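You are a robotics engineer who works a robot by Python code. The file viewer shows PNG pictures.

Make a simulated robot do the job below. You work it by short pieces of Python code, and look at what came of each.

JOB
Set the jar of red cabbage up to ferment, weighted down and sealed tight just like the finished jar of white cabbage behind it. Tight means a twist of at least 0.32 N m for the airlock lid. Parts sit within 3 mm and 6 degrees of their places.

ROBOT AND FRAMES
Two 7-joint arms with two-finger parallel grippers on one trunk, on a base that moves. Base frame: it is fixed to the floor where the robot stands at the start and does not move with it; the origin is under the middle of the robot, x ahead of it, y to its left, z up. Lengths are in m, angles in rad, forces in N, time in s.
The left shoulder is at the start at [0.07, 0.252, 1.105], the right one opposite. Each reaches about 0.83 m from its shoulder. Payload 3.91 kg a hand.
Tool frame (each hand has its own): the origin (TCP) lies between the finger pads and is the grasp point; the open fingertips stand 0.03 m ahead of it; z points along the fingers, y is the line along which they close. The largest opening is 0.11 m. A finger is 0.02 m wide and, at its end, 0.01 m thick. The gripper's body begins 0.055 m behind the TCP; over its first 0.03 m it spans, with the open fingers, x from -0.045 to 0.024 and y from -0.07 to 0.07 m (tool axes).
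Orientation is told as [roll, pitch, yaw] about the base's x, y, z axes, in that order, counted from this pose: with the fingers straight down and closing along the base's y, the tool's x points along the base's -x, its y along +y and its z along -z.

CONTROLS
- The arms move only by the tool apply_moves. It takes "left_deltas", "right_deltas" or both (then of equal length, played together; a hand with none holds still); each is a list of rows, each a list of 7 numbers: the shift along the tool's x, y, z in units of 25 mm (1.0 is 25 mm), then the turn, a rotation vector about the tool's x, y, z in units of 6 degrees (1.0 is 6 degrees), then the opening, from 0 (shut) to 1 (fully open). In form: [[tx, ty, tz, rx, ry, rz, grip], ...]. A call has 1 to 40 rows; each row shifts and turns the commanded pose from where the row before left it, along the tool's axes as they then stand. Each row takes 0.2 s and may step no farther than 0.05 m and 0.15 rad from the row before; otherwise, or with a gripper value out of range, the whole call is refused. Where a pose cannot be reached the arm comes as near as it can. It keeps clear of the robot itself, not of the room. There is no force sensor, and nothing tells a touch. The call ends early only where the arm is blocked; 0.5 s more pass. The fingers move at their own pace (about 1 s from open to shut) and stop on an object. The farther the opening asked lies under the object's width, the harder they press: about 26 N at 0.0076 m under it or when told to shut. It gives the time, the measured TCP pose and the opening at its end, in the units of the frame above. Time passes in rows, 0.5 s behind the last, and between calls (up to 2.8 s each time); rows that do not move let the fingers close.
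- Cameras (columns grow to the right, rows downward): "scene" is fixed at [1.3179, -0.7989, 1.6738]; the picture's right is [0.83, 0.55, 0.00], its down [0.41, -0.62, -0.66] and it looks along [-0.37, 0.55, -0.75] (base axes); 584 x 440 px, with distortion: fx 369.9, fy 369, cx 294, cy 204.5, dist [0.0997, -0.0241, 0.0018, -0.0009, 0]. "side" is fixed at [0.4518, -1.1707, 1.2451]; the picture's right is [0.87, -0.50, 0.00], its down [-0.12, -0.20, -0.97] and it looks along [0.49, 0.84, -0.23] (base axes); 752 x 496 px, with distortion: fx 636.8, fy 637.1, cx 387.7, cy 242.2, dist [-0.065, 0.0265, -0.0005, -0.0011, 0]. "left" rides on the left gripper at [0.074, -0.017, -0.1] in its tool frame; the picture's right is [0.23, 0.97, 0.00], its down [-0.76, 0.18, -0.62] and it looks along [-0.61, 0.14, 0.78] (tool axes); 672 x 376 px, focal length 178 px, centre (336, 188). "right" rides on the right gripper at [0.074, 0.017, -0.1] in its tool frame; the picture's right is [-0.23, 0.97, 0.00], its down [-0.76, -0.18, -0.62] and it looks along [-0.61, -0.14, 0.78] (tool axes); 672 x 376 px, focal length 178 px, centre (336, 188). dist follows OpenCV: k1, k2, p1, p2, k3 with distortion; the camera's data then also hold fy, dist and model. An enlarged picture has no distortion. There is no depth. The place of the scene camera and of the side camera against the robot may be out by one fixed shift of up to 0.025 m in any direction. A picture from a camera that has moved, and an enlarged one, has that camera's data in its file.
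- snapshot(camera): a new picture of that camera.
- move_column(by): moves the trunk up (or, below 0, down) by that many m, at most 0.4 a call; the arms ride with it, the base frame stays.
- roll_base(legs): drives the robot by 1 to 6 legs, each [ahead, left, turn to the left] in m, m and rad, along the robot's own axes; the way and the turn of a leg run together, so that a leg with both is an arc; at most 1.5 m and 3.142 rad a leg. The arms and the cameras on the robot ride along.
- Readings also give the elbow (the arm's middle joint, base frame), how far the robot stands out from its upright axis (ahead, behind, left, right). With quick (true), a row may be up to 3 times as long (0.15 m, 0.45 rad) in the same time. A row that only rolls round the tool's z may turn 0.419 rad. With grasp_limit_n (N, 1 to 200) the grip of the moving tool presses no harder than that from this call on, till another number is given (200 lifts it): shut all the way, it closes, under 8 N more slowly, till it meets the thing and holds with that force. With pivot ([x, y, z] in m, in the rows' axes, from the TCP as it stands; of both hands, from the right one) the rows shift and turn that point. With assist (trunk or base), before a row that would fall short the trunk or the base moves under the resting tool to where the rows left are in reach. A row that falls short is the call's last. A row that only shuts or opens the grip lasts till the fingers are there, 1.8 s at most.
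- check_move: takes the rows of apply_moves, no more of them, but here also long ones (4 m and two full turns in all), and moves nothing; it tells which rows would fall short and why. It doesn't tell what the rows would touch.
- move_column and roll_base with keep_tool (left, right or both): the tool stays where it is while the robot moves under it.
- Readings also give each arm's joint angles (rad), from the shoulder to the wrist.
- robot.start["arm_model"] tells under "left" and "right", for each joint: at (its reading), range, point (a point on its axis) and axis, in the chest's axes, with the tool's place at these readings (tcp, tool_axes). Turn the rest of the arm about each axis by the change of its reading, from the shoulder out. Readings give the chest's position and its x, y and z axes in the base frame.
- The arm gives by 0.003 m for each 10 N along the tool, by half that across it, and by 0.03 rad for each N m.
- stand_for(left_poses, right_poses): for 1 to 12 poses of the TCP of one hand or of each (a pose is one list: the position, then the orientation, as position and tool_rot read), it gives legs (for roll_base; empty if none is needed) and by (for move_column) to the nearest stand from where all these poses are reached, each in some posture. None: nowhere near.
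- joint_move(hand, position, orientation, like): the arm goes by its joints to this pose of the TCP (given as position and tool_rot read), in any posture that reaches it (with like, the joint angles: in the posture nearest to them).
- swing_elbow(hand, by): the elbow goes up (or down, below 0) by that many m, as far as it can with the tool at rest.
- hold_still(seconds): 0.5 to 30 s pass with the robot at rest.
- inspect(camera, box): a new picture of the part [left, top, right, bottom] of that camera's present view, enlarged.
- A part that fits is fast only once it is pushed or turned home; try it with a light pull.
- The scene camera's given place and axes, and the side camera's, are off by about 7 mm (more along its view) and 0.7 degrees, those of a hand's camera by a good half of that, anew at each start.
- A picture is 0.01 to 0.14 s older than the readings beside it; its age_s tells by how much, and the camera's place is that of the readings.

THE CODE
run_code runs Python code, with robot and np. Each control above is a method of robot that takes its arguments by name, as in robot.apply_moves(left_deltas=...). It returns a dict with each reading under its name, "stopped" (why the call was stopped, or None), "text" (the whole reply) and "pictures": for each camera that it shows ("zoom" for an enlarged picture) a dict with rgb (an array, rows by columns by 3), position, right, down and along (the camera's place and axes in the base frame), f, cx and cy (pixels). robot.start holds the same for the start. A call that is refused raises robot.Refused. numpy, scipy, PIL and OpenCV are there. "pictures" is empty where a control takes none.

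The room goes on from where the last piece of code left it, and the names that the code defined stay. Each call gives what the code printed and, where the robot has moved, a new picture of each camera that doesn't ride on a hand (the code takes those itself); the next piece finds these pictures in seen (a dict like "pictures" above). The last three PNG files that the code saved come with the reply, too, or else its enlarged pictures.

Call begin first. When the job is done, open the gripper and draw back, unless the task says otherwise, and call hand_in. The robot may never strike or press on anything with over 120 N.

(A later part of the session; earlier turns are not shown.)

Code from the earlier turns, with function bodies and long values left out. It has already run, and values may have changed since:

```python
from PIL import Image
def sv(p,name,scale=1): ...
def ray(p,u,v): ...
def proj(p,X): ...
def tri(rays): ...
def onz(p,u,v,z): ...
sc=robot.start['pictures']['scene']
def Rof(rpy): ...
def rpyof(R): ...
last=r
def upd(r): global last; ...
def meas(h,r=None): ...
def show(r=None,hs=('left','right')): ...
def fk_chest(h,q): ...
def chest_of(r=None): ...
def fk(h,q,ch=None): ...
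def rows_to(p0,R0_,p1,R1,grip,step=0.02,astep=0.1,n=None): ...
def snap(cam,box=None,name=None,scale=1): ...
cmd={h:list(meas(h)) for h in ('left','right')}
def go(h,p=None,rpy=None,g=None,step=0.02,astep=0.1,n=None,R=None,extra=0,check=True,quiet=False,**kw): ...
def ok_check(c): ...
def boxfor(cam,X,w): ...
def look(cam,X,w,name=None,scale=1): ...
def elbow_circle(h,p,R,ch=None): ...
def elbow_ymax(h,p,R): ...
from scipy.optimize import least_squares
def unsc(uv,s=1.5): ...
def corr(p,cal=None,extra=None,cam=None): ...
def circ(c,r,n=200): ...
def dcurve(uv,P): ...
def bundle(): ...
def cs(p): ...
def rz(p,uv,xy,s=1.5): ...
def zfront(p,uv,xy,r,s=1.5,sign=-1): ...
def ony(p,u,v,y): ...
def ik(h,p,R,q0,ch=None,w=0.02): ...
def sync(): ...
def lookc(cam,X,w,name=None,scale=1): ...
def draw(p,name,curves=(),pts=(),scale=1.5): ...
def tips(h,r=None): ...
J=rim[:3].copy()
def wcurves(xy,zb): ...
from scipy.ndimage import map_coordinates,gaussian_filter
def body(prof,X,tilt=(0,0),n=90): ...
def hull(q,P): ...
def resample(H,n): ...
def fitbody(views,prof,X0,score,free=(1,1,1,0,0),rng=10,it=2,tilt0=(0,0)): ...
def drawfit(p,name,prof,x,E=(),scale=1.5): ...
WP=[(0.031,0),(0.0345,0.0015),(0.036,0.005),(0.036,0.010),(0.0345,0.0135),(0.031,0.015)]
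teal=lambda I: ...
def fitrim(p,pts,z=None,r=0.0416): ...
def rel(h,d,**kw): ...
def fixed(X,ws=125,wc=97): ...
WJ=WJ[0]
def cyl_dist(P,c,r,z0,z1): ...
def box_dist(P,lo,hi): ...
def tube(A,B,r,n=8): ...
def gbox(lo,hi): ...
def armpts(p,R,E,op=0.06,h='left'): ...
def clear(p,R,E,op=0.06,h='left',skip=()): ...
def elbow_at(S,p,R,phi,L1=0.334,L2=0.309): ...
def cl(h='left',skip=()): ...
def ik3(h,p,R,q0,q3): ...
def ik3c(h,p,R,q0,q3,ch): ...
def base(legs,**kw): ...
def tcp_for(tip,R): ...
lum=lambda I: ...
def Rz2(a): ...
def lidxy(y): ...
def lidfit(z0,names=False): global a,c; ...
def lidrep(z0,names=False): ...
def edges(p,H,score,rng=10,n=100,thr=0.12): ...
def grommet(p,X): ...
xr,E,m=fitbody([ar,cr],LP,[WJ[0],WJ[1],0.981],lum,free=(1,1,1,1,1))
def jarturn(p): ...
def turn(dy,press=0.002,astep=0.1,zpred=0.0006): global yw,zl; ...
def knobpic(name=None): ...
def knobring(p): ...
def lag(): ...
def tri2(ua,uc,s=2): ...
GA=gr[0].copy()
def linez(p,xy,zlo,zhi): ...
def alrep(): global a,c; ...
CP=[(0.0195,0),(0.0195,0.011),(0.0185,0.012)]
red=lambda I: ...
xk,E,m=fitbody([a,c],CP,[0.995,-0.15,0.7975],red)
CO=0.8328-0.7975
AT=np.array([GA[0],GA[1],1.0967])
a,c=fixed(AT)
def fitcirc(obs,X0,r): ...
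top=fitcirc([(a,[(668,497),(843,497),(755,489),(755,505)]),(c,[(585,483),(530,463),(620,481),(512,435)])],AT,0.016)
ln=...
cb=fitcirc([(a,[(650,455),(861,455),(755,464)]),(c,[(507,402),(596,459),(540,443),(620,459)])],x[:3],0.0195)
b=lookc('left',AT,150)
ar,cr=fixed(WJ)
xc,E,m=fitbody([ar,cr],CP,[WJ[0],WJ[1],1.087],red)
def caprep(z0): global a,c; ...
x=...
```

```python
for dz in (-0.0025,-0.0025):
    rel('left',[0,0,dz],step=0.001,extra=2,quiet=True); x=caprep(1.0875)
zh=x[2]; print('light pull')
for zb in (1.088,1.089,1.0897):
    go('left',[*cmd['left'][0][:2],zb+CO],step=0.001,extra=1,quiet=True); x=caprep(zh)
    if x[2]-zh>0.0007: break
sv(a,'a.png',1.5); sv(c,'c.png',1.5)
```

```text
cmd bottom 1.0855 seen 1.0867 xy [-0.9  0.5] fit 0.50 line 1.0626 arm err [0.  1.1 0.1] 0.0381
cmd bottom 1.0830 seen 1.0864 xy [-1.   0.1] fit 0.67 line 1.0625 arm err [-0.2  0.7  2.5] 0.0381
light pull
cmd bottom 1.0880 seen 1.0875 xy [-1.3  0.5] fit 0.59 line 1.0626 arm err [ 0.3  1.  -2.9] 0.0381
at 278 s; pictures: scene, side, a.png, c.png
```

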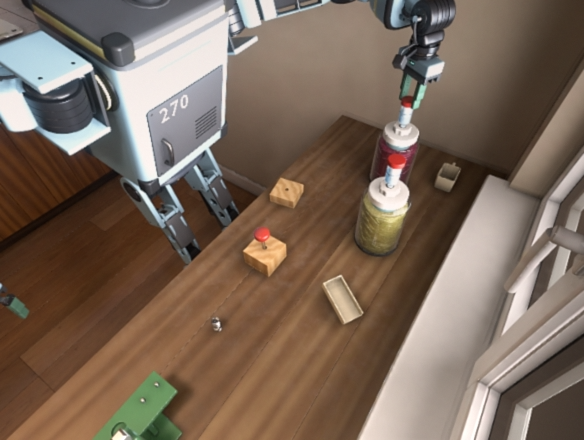

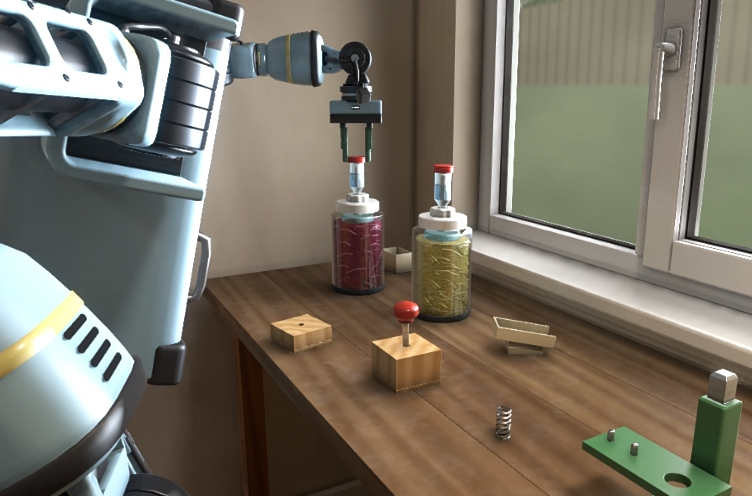

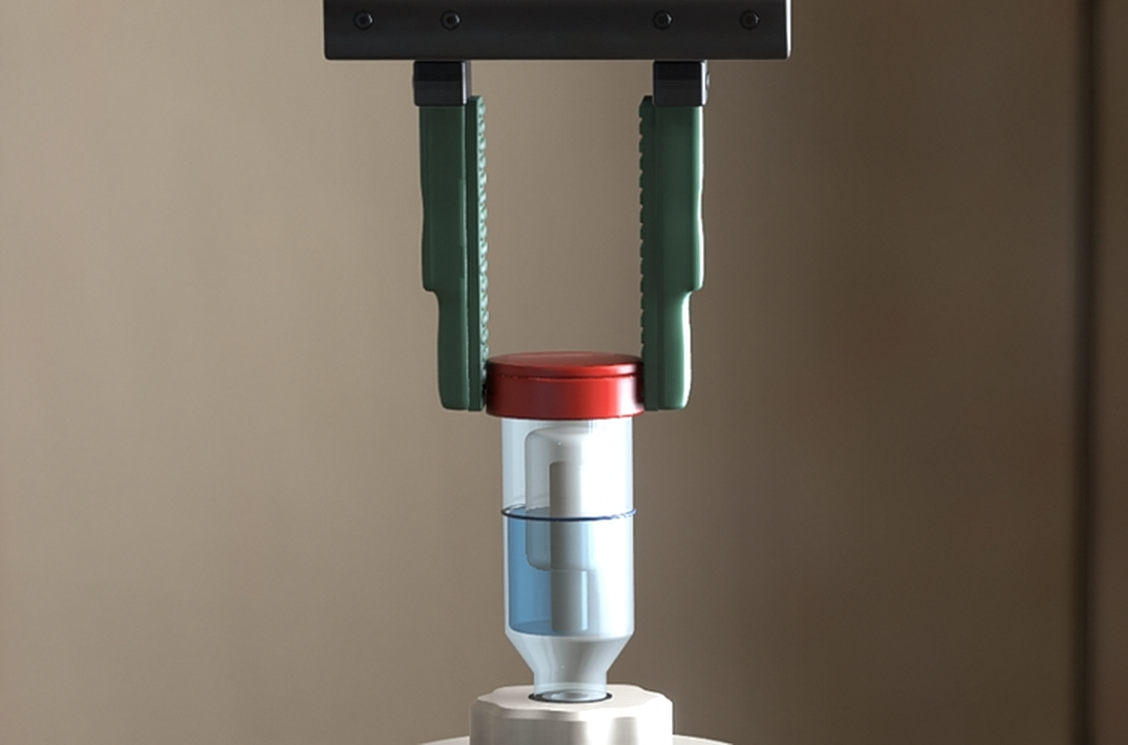

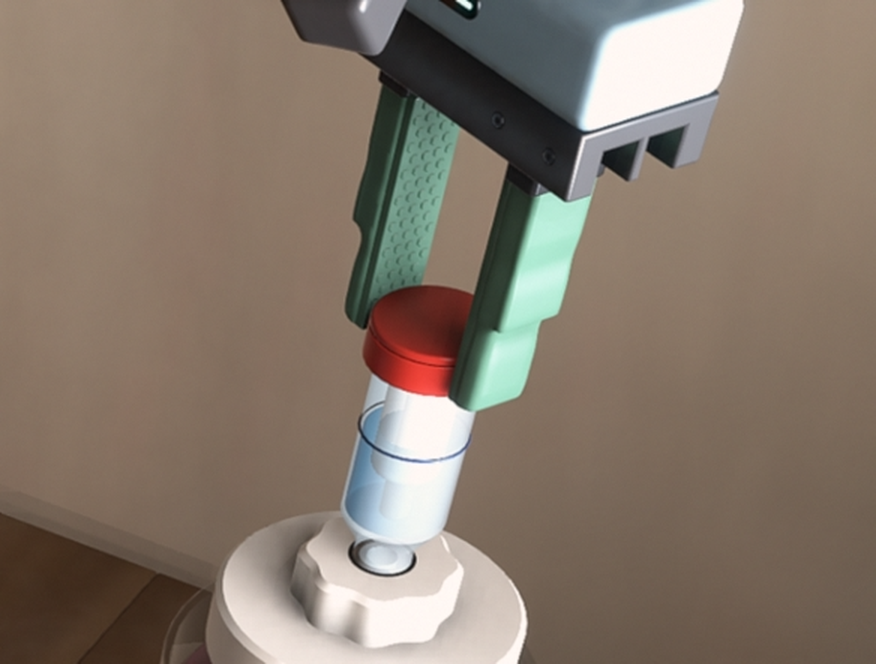

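```python
def capedge(p,xy):
    q=cs(p); d=np.array(xy[:2])-q['position'][:2]; d/=np.linalg.norm(d); n=np.array([d[1],-d[0]])
    zs=np.arange(1.078,1.108,0.00005); I=gaussian_filter(np.asarray(p['rgb'],float)[...,1],0.5); v=0
    for s in (-0.004,-0.002,0,0.002):
        f=np.array(xy[:2])-d*np.sqrt(0.0195**2-s*s)+n*s; U=proj(q,np.c_[np.tile(f,(len(zs),1)),zs]); v=v+map_coordinates(I,[U[:,1],U[:,0]],order=1)
    g=np.gradient(gaussian_filter(v,3)); return round(float(zs[g.argmin()]),4)
print('reference: cap edge',capedge(ar,xr),'line',linez(ar,xr,1.05,1.075),'| mine now',capedge(a,GA))
rel('left',[0.0010,-0.0003,0.0],quiet=True,extra=1); caprep(1.0875); print(capedge(a,GA))
for zb in (1.0845,1.0815,1.0785):
    go('left',[*cmd['left'][0][:2],zb+CO],step=0.001,extra=2,quiet=True); x=caprep(1.0867); print('   edge',capedge(a,GA))
print('light pull')
for zb in (1.087,1.0885):
    go('left',[*cmd['left'][0][:2],zb+CO],step=0.001,extra=1,quiet=True); x=caprep(1.087); print('   edge',capedge(a,GA))
sv(a,'a.png',1.5); sv(ar,'b.png',1.5); sv(c,'c.png',1.5)
```

```text
reference: cap edge 1.0861 line 1.0628 | mine now 1.087
cmd bottom 1.0880 seen 1.0873 xy [-0.1 -0.2] fit 0.66 line 1.0626 arm err [ 0.7  0.9 -2.4] 0.0381
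1.0868
cmd bottom 1.0845 seen 1.0866 xy [-0.  -0.2] fit 0.72 line 1.0626 arm err [0.8 0.7 0.9] 0.0381
   edge 1.0861
cmd bottom 1.0815 seen 1.0865 xy [-0.2 -0.3] fit 0.73 line 1.0625 arm err [0.7 0.6 3.8] 0.0381
   edge 1.0859
cmd bottom 1.0785 seen 1.0865 xy [-0.2 -0.3] fit 0.82 line 1.0625 arm err [0.6 0.6 6.7] 0.0381
   edge 1.0858
light pull
cmd bottom 1.0870 seen 1.0870 xy [-0.1  0.2] fit 0.73 line 1.0626 arm err [ 0.8  1.  -1.4] 0.0381
   edge 1.0865
cmd bottom 1.0885 seen 1.0872 xy [-0.3  0.4] fit 0.73 line 1.0626 arm err [ 0.6  1.2 -2.6] 0.0381
   edge 1.0866
at 285 s; pictures: scene, side, a.png, b.png, c.png
```

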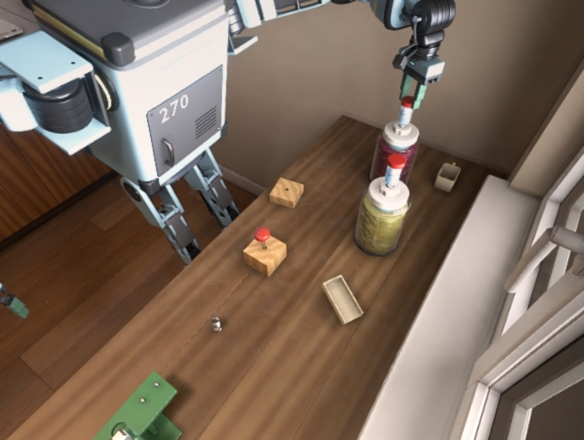

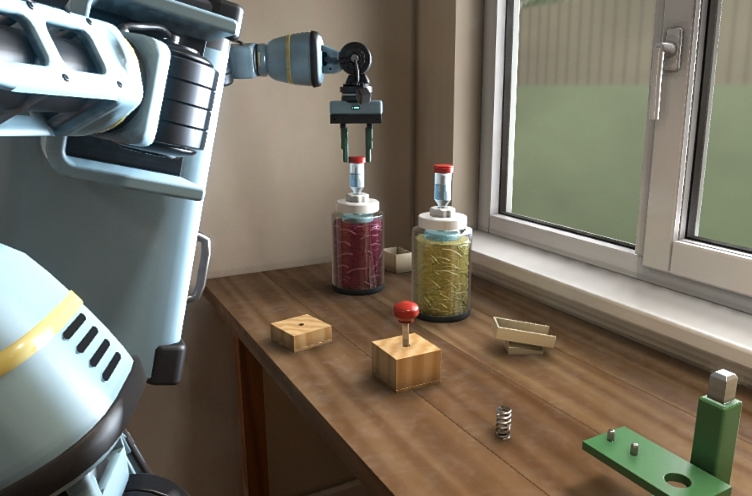

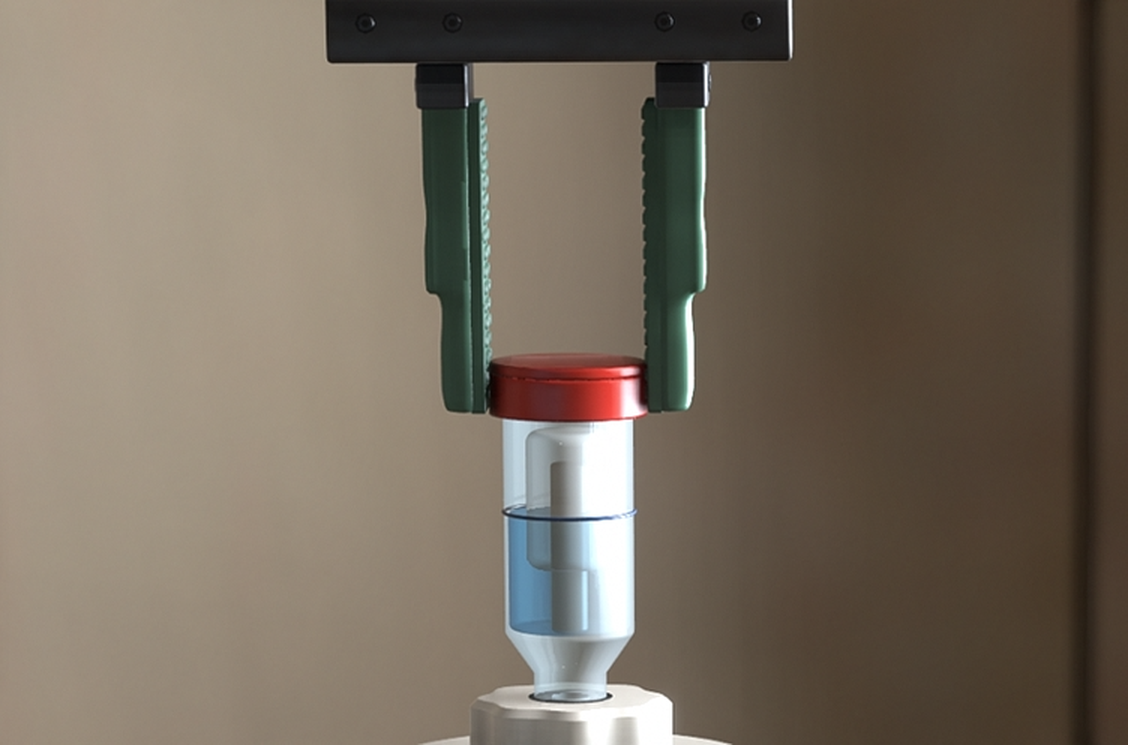

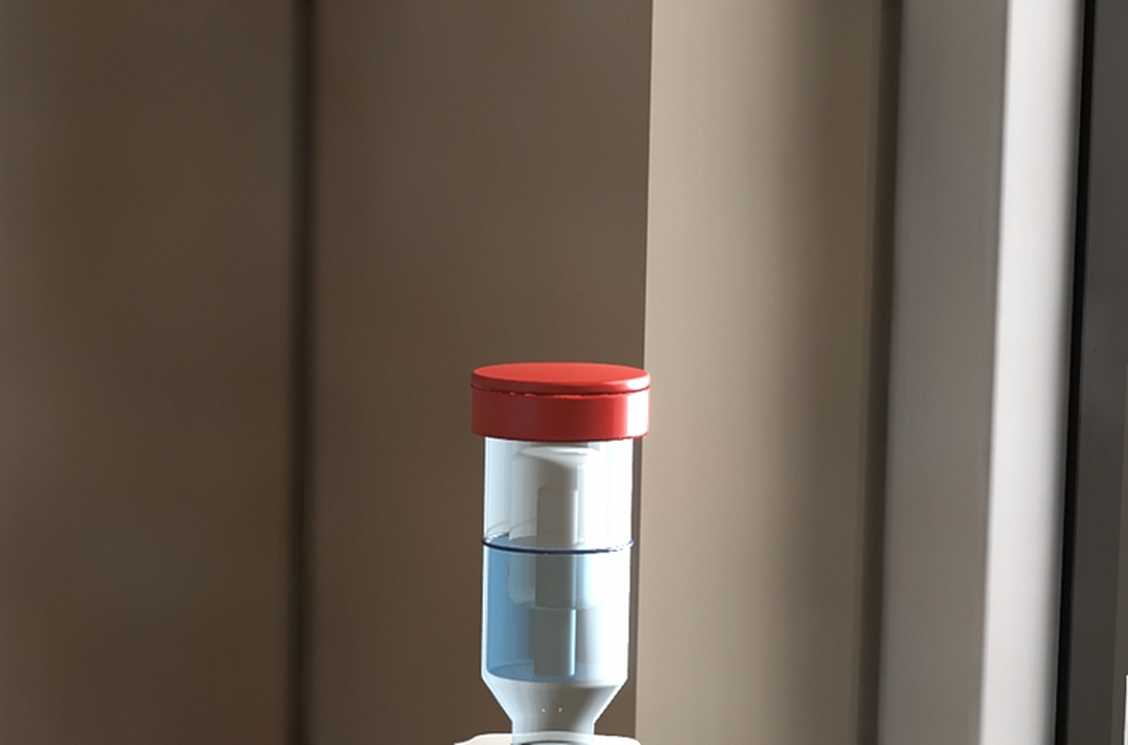

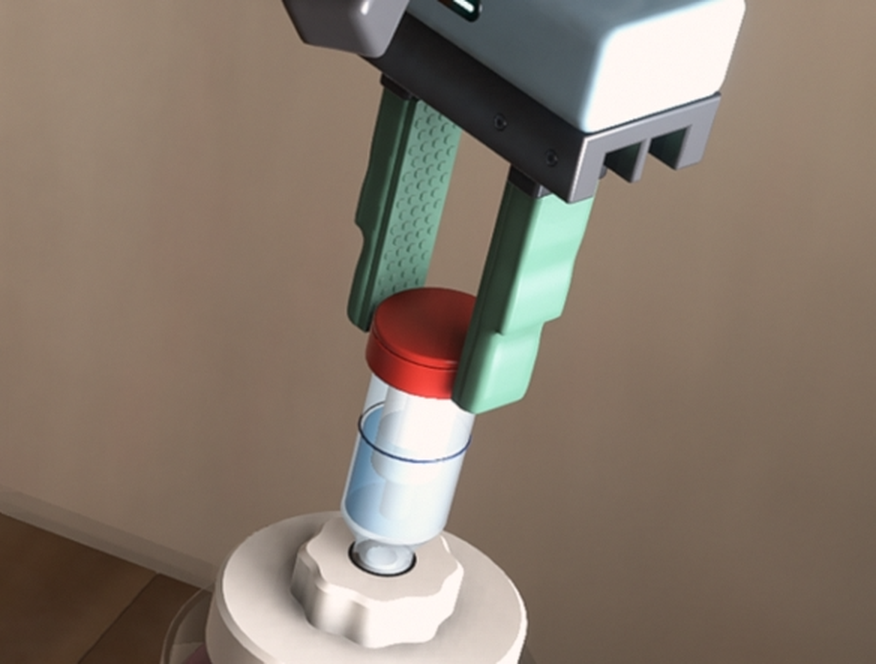

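```python
go('left',[*cmd['left'][0][:2],1.0897+CO],step=0.0006,extra=1,quiet=True); x=caprep(1.087); print('   edge',capedge(a,GA))
for zb in (1.084,1.0785):
    go('left',[*cmd['left'][0][:2],zb+CO],step=0.001,extra=2,quiet=True); x=caprep(1.0867); print('   edge',capedge(a,GA))
go('left',[*cmd['left'][0][:2],1.0852+CO],step=0.001,extra=1,quiet=True); x=caprep(1.0867); print('   edge',capedge(a,GA))
go('left',g=0.6,extra=3)
rel('left',[0,0,0.05],step=0.01)
x=caprep(1.0867); print('   edge',capedge(a,GA))
sv(a,'a.png',1.5); sv(c,'c.png',1.5)
```

```text
cmd bottom 1.0897 seen 1.0873 xy [-0.1  0.6] fit 0.71 line 1.0626 arm err [-0.1  1.9 -4. ] 0.0381
   edge 1.0868
cmd bottom 1.0840 seen 1.0873 xy [-0.3  0.5] fit 0.72 line 1.0625 arm err [-0.3  1.7  1.7] 0.0381
   edge 1.0868
cmd bottom 1.0785 seen 1.0872 xy [-0.4  0.5] fit 0.79 line 1.0625 arm err [-0.2  0.8  7. ] 0.0385
   edge 1.0866
cmd bottom 1.0852 seen 1.0872 xy [-0.2  0.6] fit 0.75 line 1.0626 arm err [-0.1  0.8  0.3] 0.0379
   edge 1.0868
check: every row is in reach
left at [1.1035 0.0933 1.1201] [-0.001  0.002  1.053] err mm [-0.2956 -0.5623 -0.4   ] rot err [-0.0022  0.0001  0.003 ] open 0.066 elbow [0.8205, 0.2204, 1.3077] q [2.121, 0.787, -1.861, 1.339, -1.34, 1.559, -1.58]
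check: every row is in reach
left at [1.1043 0.093  1.1686] [-0.001  0.002  1.053] err mm [ 0.5044 -0.8623 -1.9   ] rot err [-0.0022  0.0001  0.003 ] open 0.066 elbow [0.821, 0.2088, 1.3216] q [2.183, 0.764, -1.824, 1.283, -1.314, 1.656, -1.602]
cmd bottom 1.1352 seen 1.0876 xy [ 0.2 -0. ] fit 0.75 line 1.0626 arm err [ 0.5 -0.9 -1.9] 0.066
   edge 1.0868
at 294 s; pictures: scene, side, a.png, c.png
```

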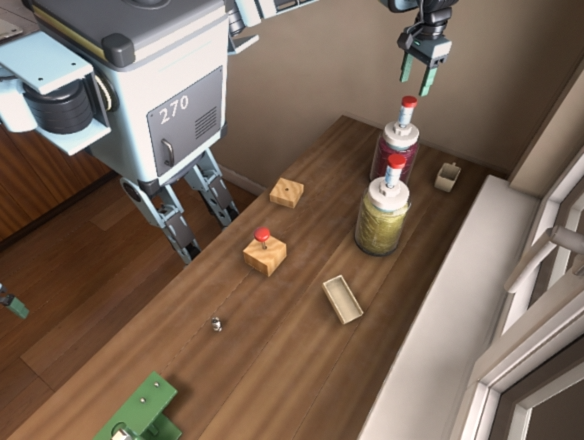

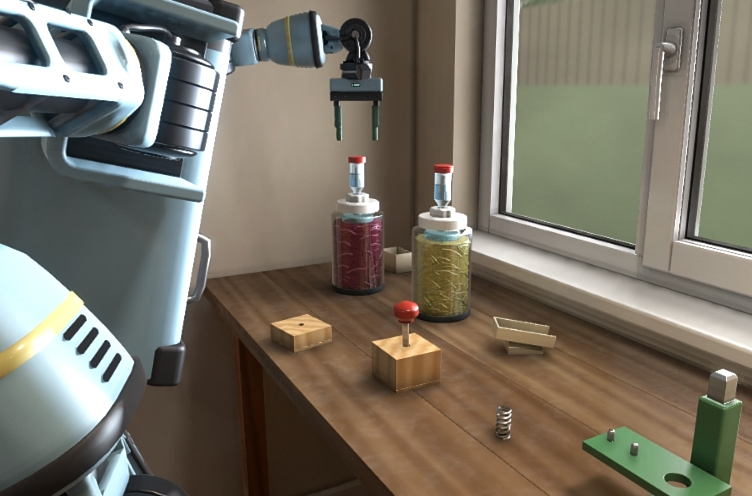

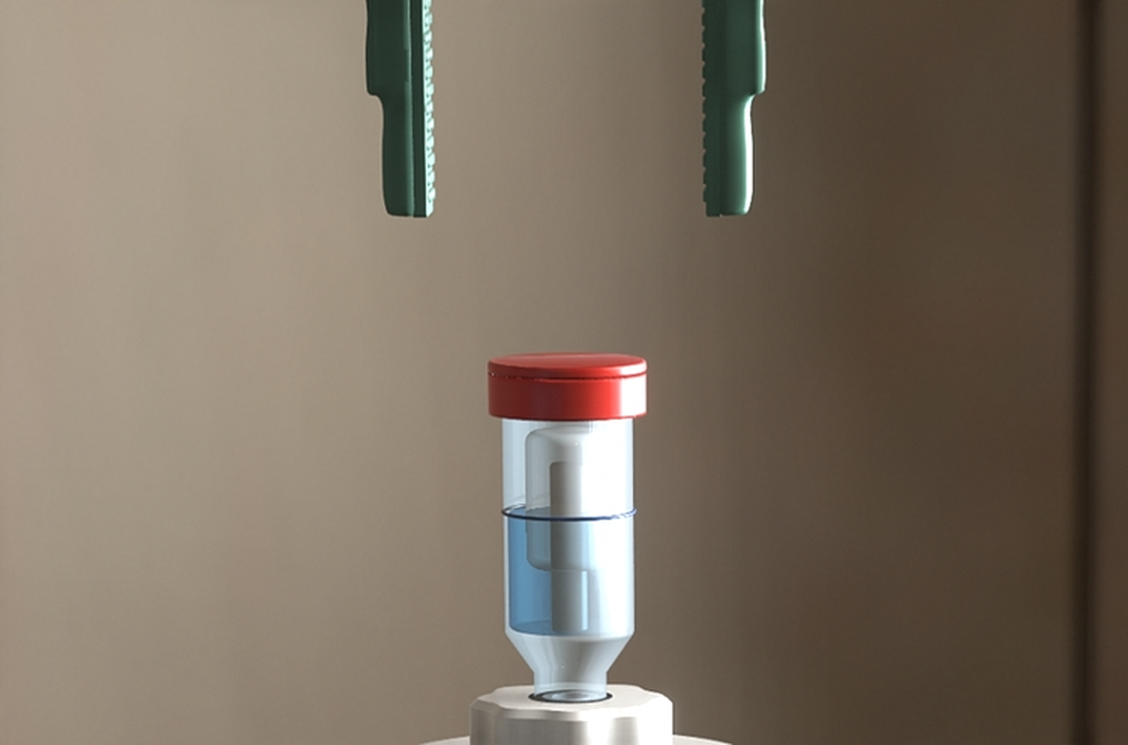

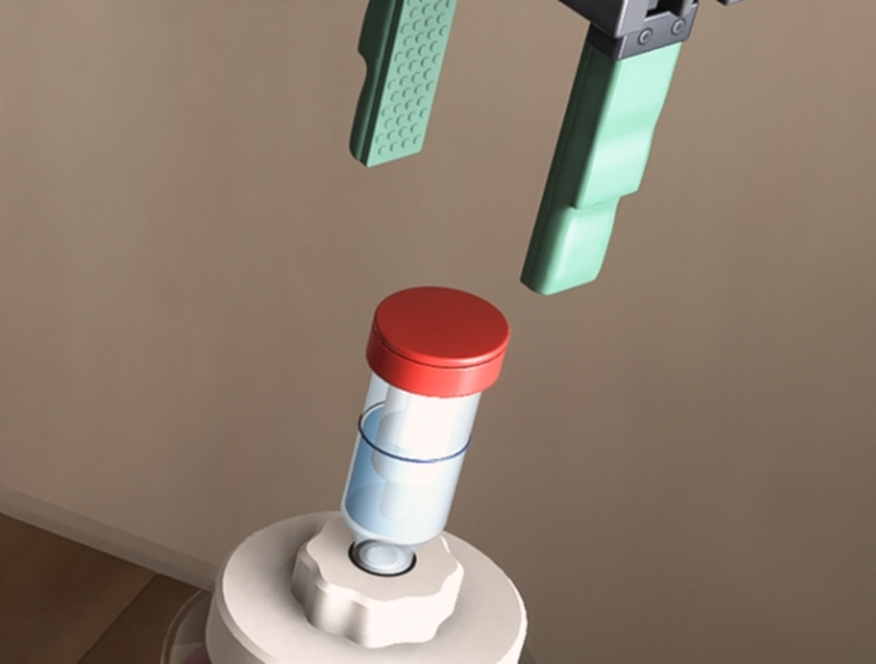

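```python
go('left',[1.10,0.093,1.19],g=1.0,grasp_limit_n=200)
go('left',[1.01,-0.06,1.19],step=0.025)
go('left',[0.92,-0.17,1.17],[0,0,0.6],step=0.025); print(cl())
base([[-0.15,-0.03,0]])
r=upd(robot.hold_still(seconds=3))
a,c=fixed(J-[0,0,0.02])
xw,E,m=fitbody([a],WP,[J[0],J[1],0.955],teal,free=(1,0,1,0,0),rng=5); print('weight',(xw[:2]-J[:2])*1000,xw[2],m)
x=lidrep(0.9805); print('jar turn',jarturn(a))
x=caprep(1.087)
p=snap('side',[315,150,490,330],'a.png',1.7); q=snap('scene',[345,85,475,262],'b.png',1.7)
p=snap('scene'); A=np.asarray(p['rgb'],float);B=np.asarray(sc['rgb'],float)
A=A*(B[220:,150:].mean()/A[220:,150:].mean()); d=np.abs(A-B).sum(2)*1.5
Image.fromarray(np.clip(d,0,255).astype(np.uint8)).resize((876,660)).save('c.png')
```

```text
check: every row is in reach
left at [1.1013 0.0937 1.1881] [-0.003  0.004  1.053] err mm [ 1.3  0.7 -1.9] rot err [-0.005  -0.0006  0.003 ] open 0.11 elbow [0.8174, 0.2145, 1.3356] q [2.211, 0.759, -1.808, 1.272, -1.304, 1.696, -1.602]
check: every row is in reach
left at [ 1.0092 -0.0597  1.1888] [-0.003  0.002  1.051] err mm [-0.8  0.3 -1.2] rot err [-0.0032 -0.0016  0.001 ] open 0.11 elbow [0.8244, 0.191, 1.3535] q [2.257, 0.677, -1.766, 1.737, -1.206, 1.606, -1.066]
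check: every row is in reach
left at [ 0.9212 -0.1692  1.1675] [-0.001  0.003  0.598] err mm [ 1.2  0.8 -2.5] rot err [-0.0025  0.0019 -0.002 ] open 0.11 elbow [0.8554, 0.1353, 1.3629] q [2.271, 0.49, -1.682, 1.981, -1.164, 1.51, -1.094]
[(0.173, 'fore', 'wall'), (0.2, 'hand', 'white'), (0.226, 'hand', 'airlock'), (0.237, 'hand', 'knob')]
left [ 0.7736 -0.1991  1.1667] [-0.001 -0.001  0.6  ] open 0.11 elbow [0.7081 0.1045 1.3667] q [ 2.271  0.489 -1.682  1.981 -1.164  1.511 -1.093]
right [ 0.3352 -0.8613  0.8   ] [ 0.004  0.004 -0.98 ] open 0.11 elbow [ 0.2254 -0.786   1.2685] q [ 1.543  2.337 -2.482  1.906 -1.812  0.466 -2.534]
t 301.5 base [0.4086, -0.2829, 0.006] chest [0.4147, -0.2818, 1.2371] trunk [-0.485, 0.029] out [0.419, 0.28, 0.444, 0.636]
weight [0.3455 0.    ] 0.9547796388993685 0.4755116526976293
cmd bottom 1.1132 seen 0.9805 xy [0.  0.9] tilt [ 0.002 -0.003] fit 0.25 | arm err [-0.3 -0.3  0.5] [0. 0. 0.] open 0.11 q7 -1.093
jar turn (-0.0, 0, 0.95)
cmd bottom 1.1314 seen 1.0876 xy [ 0.2 -0. ] fit 0.66 line 1.0626 arm err [-0.3 -0.3  0.5] 0.11
at 304 s; pictures: scene, side, a.png, b.png, c.png
```

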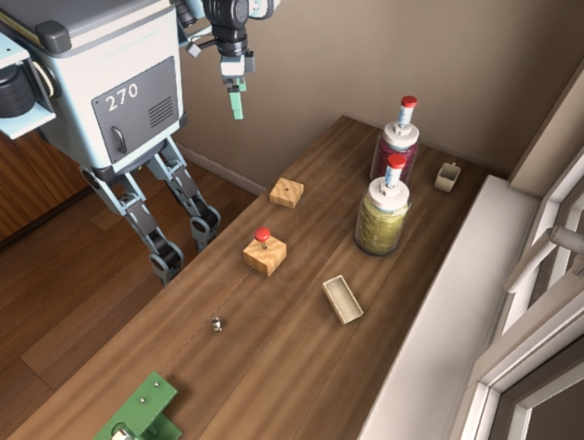

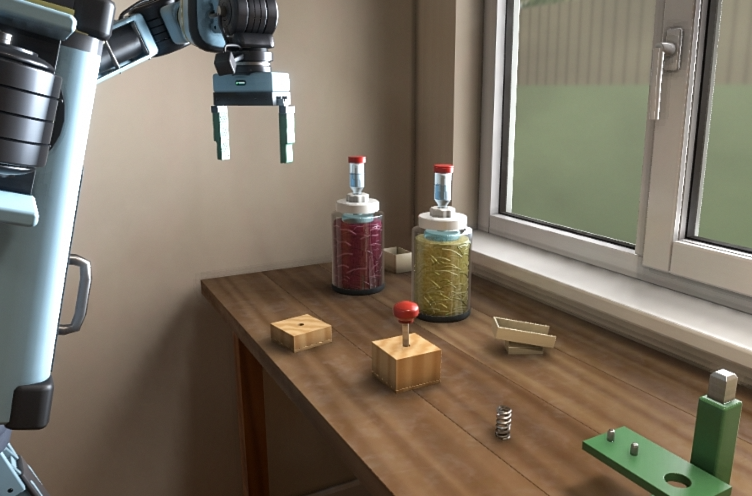

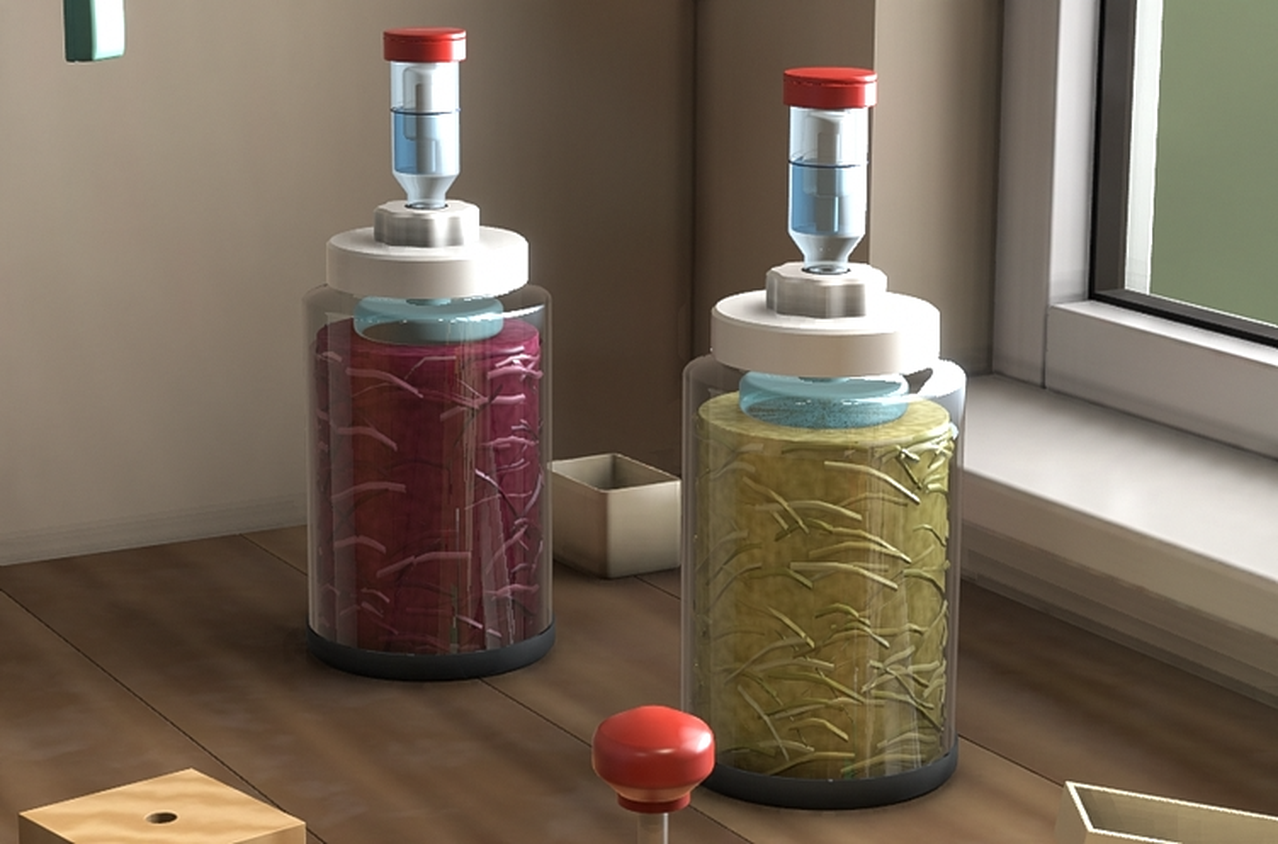

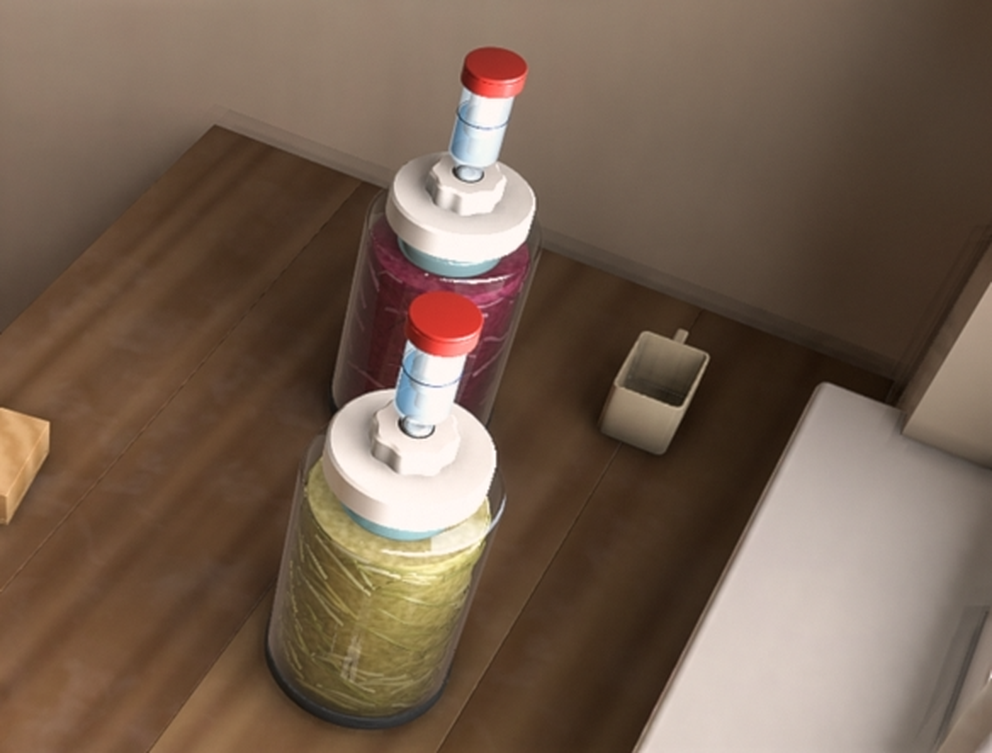

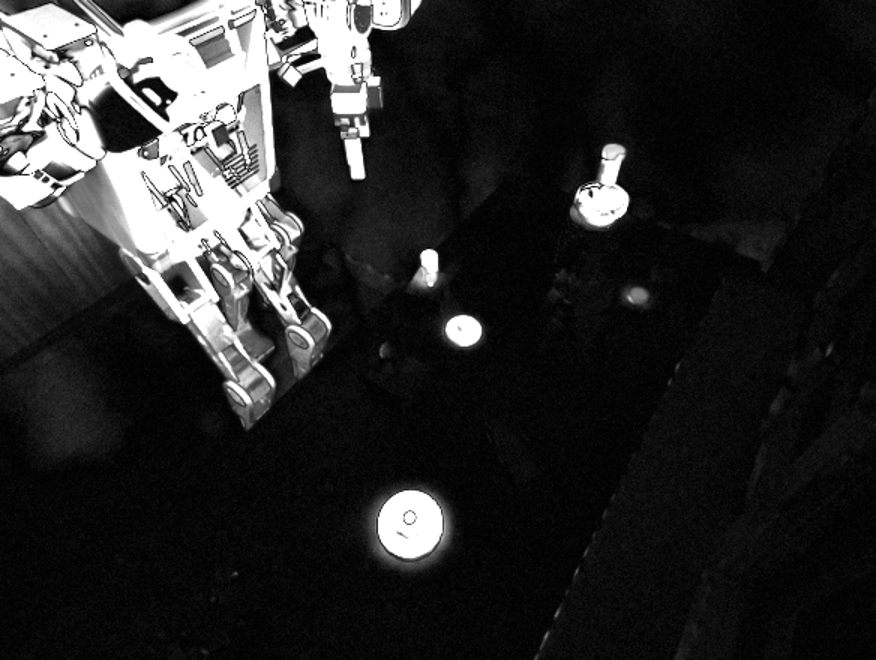

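Request:
hand_in()

```text
Handed in.
```

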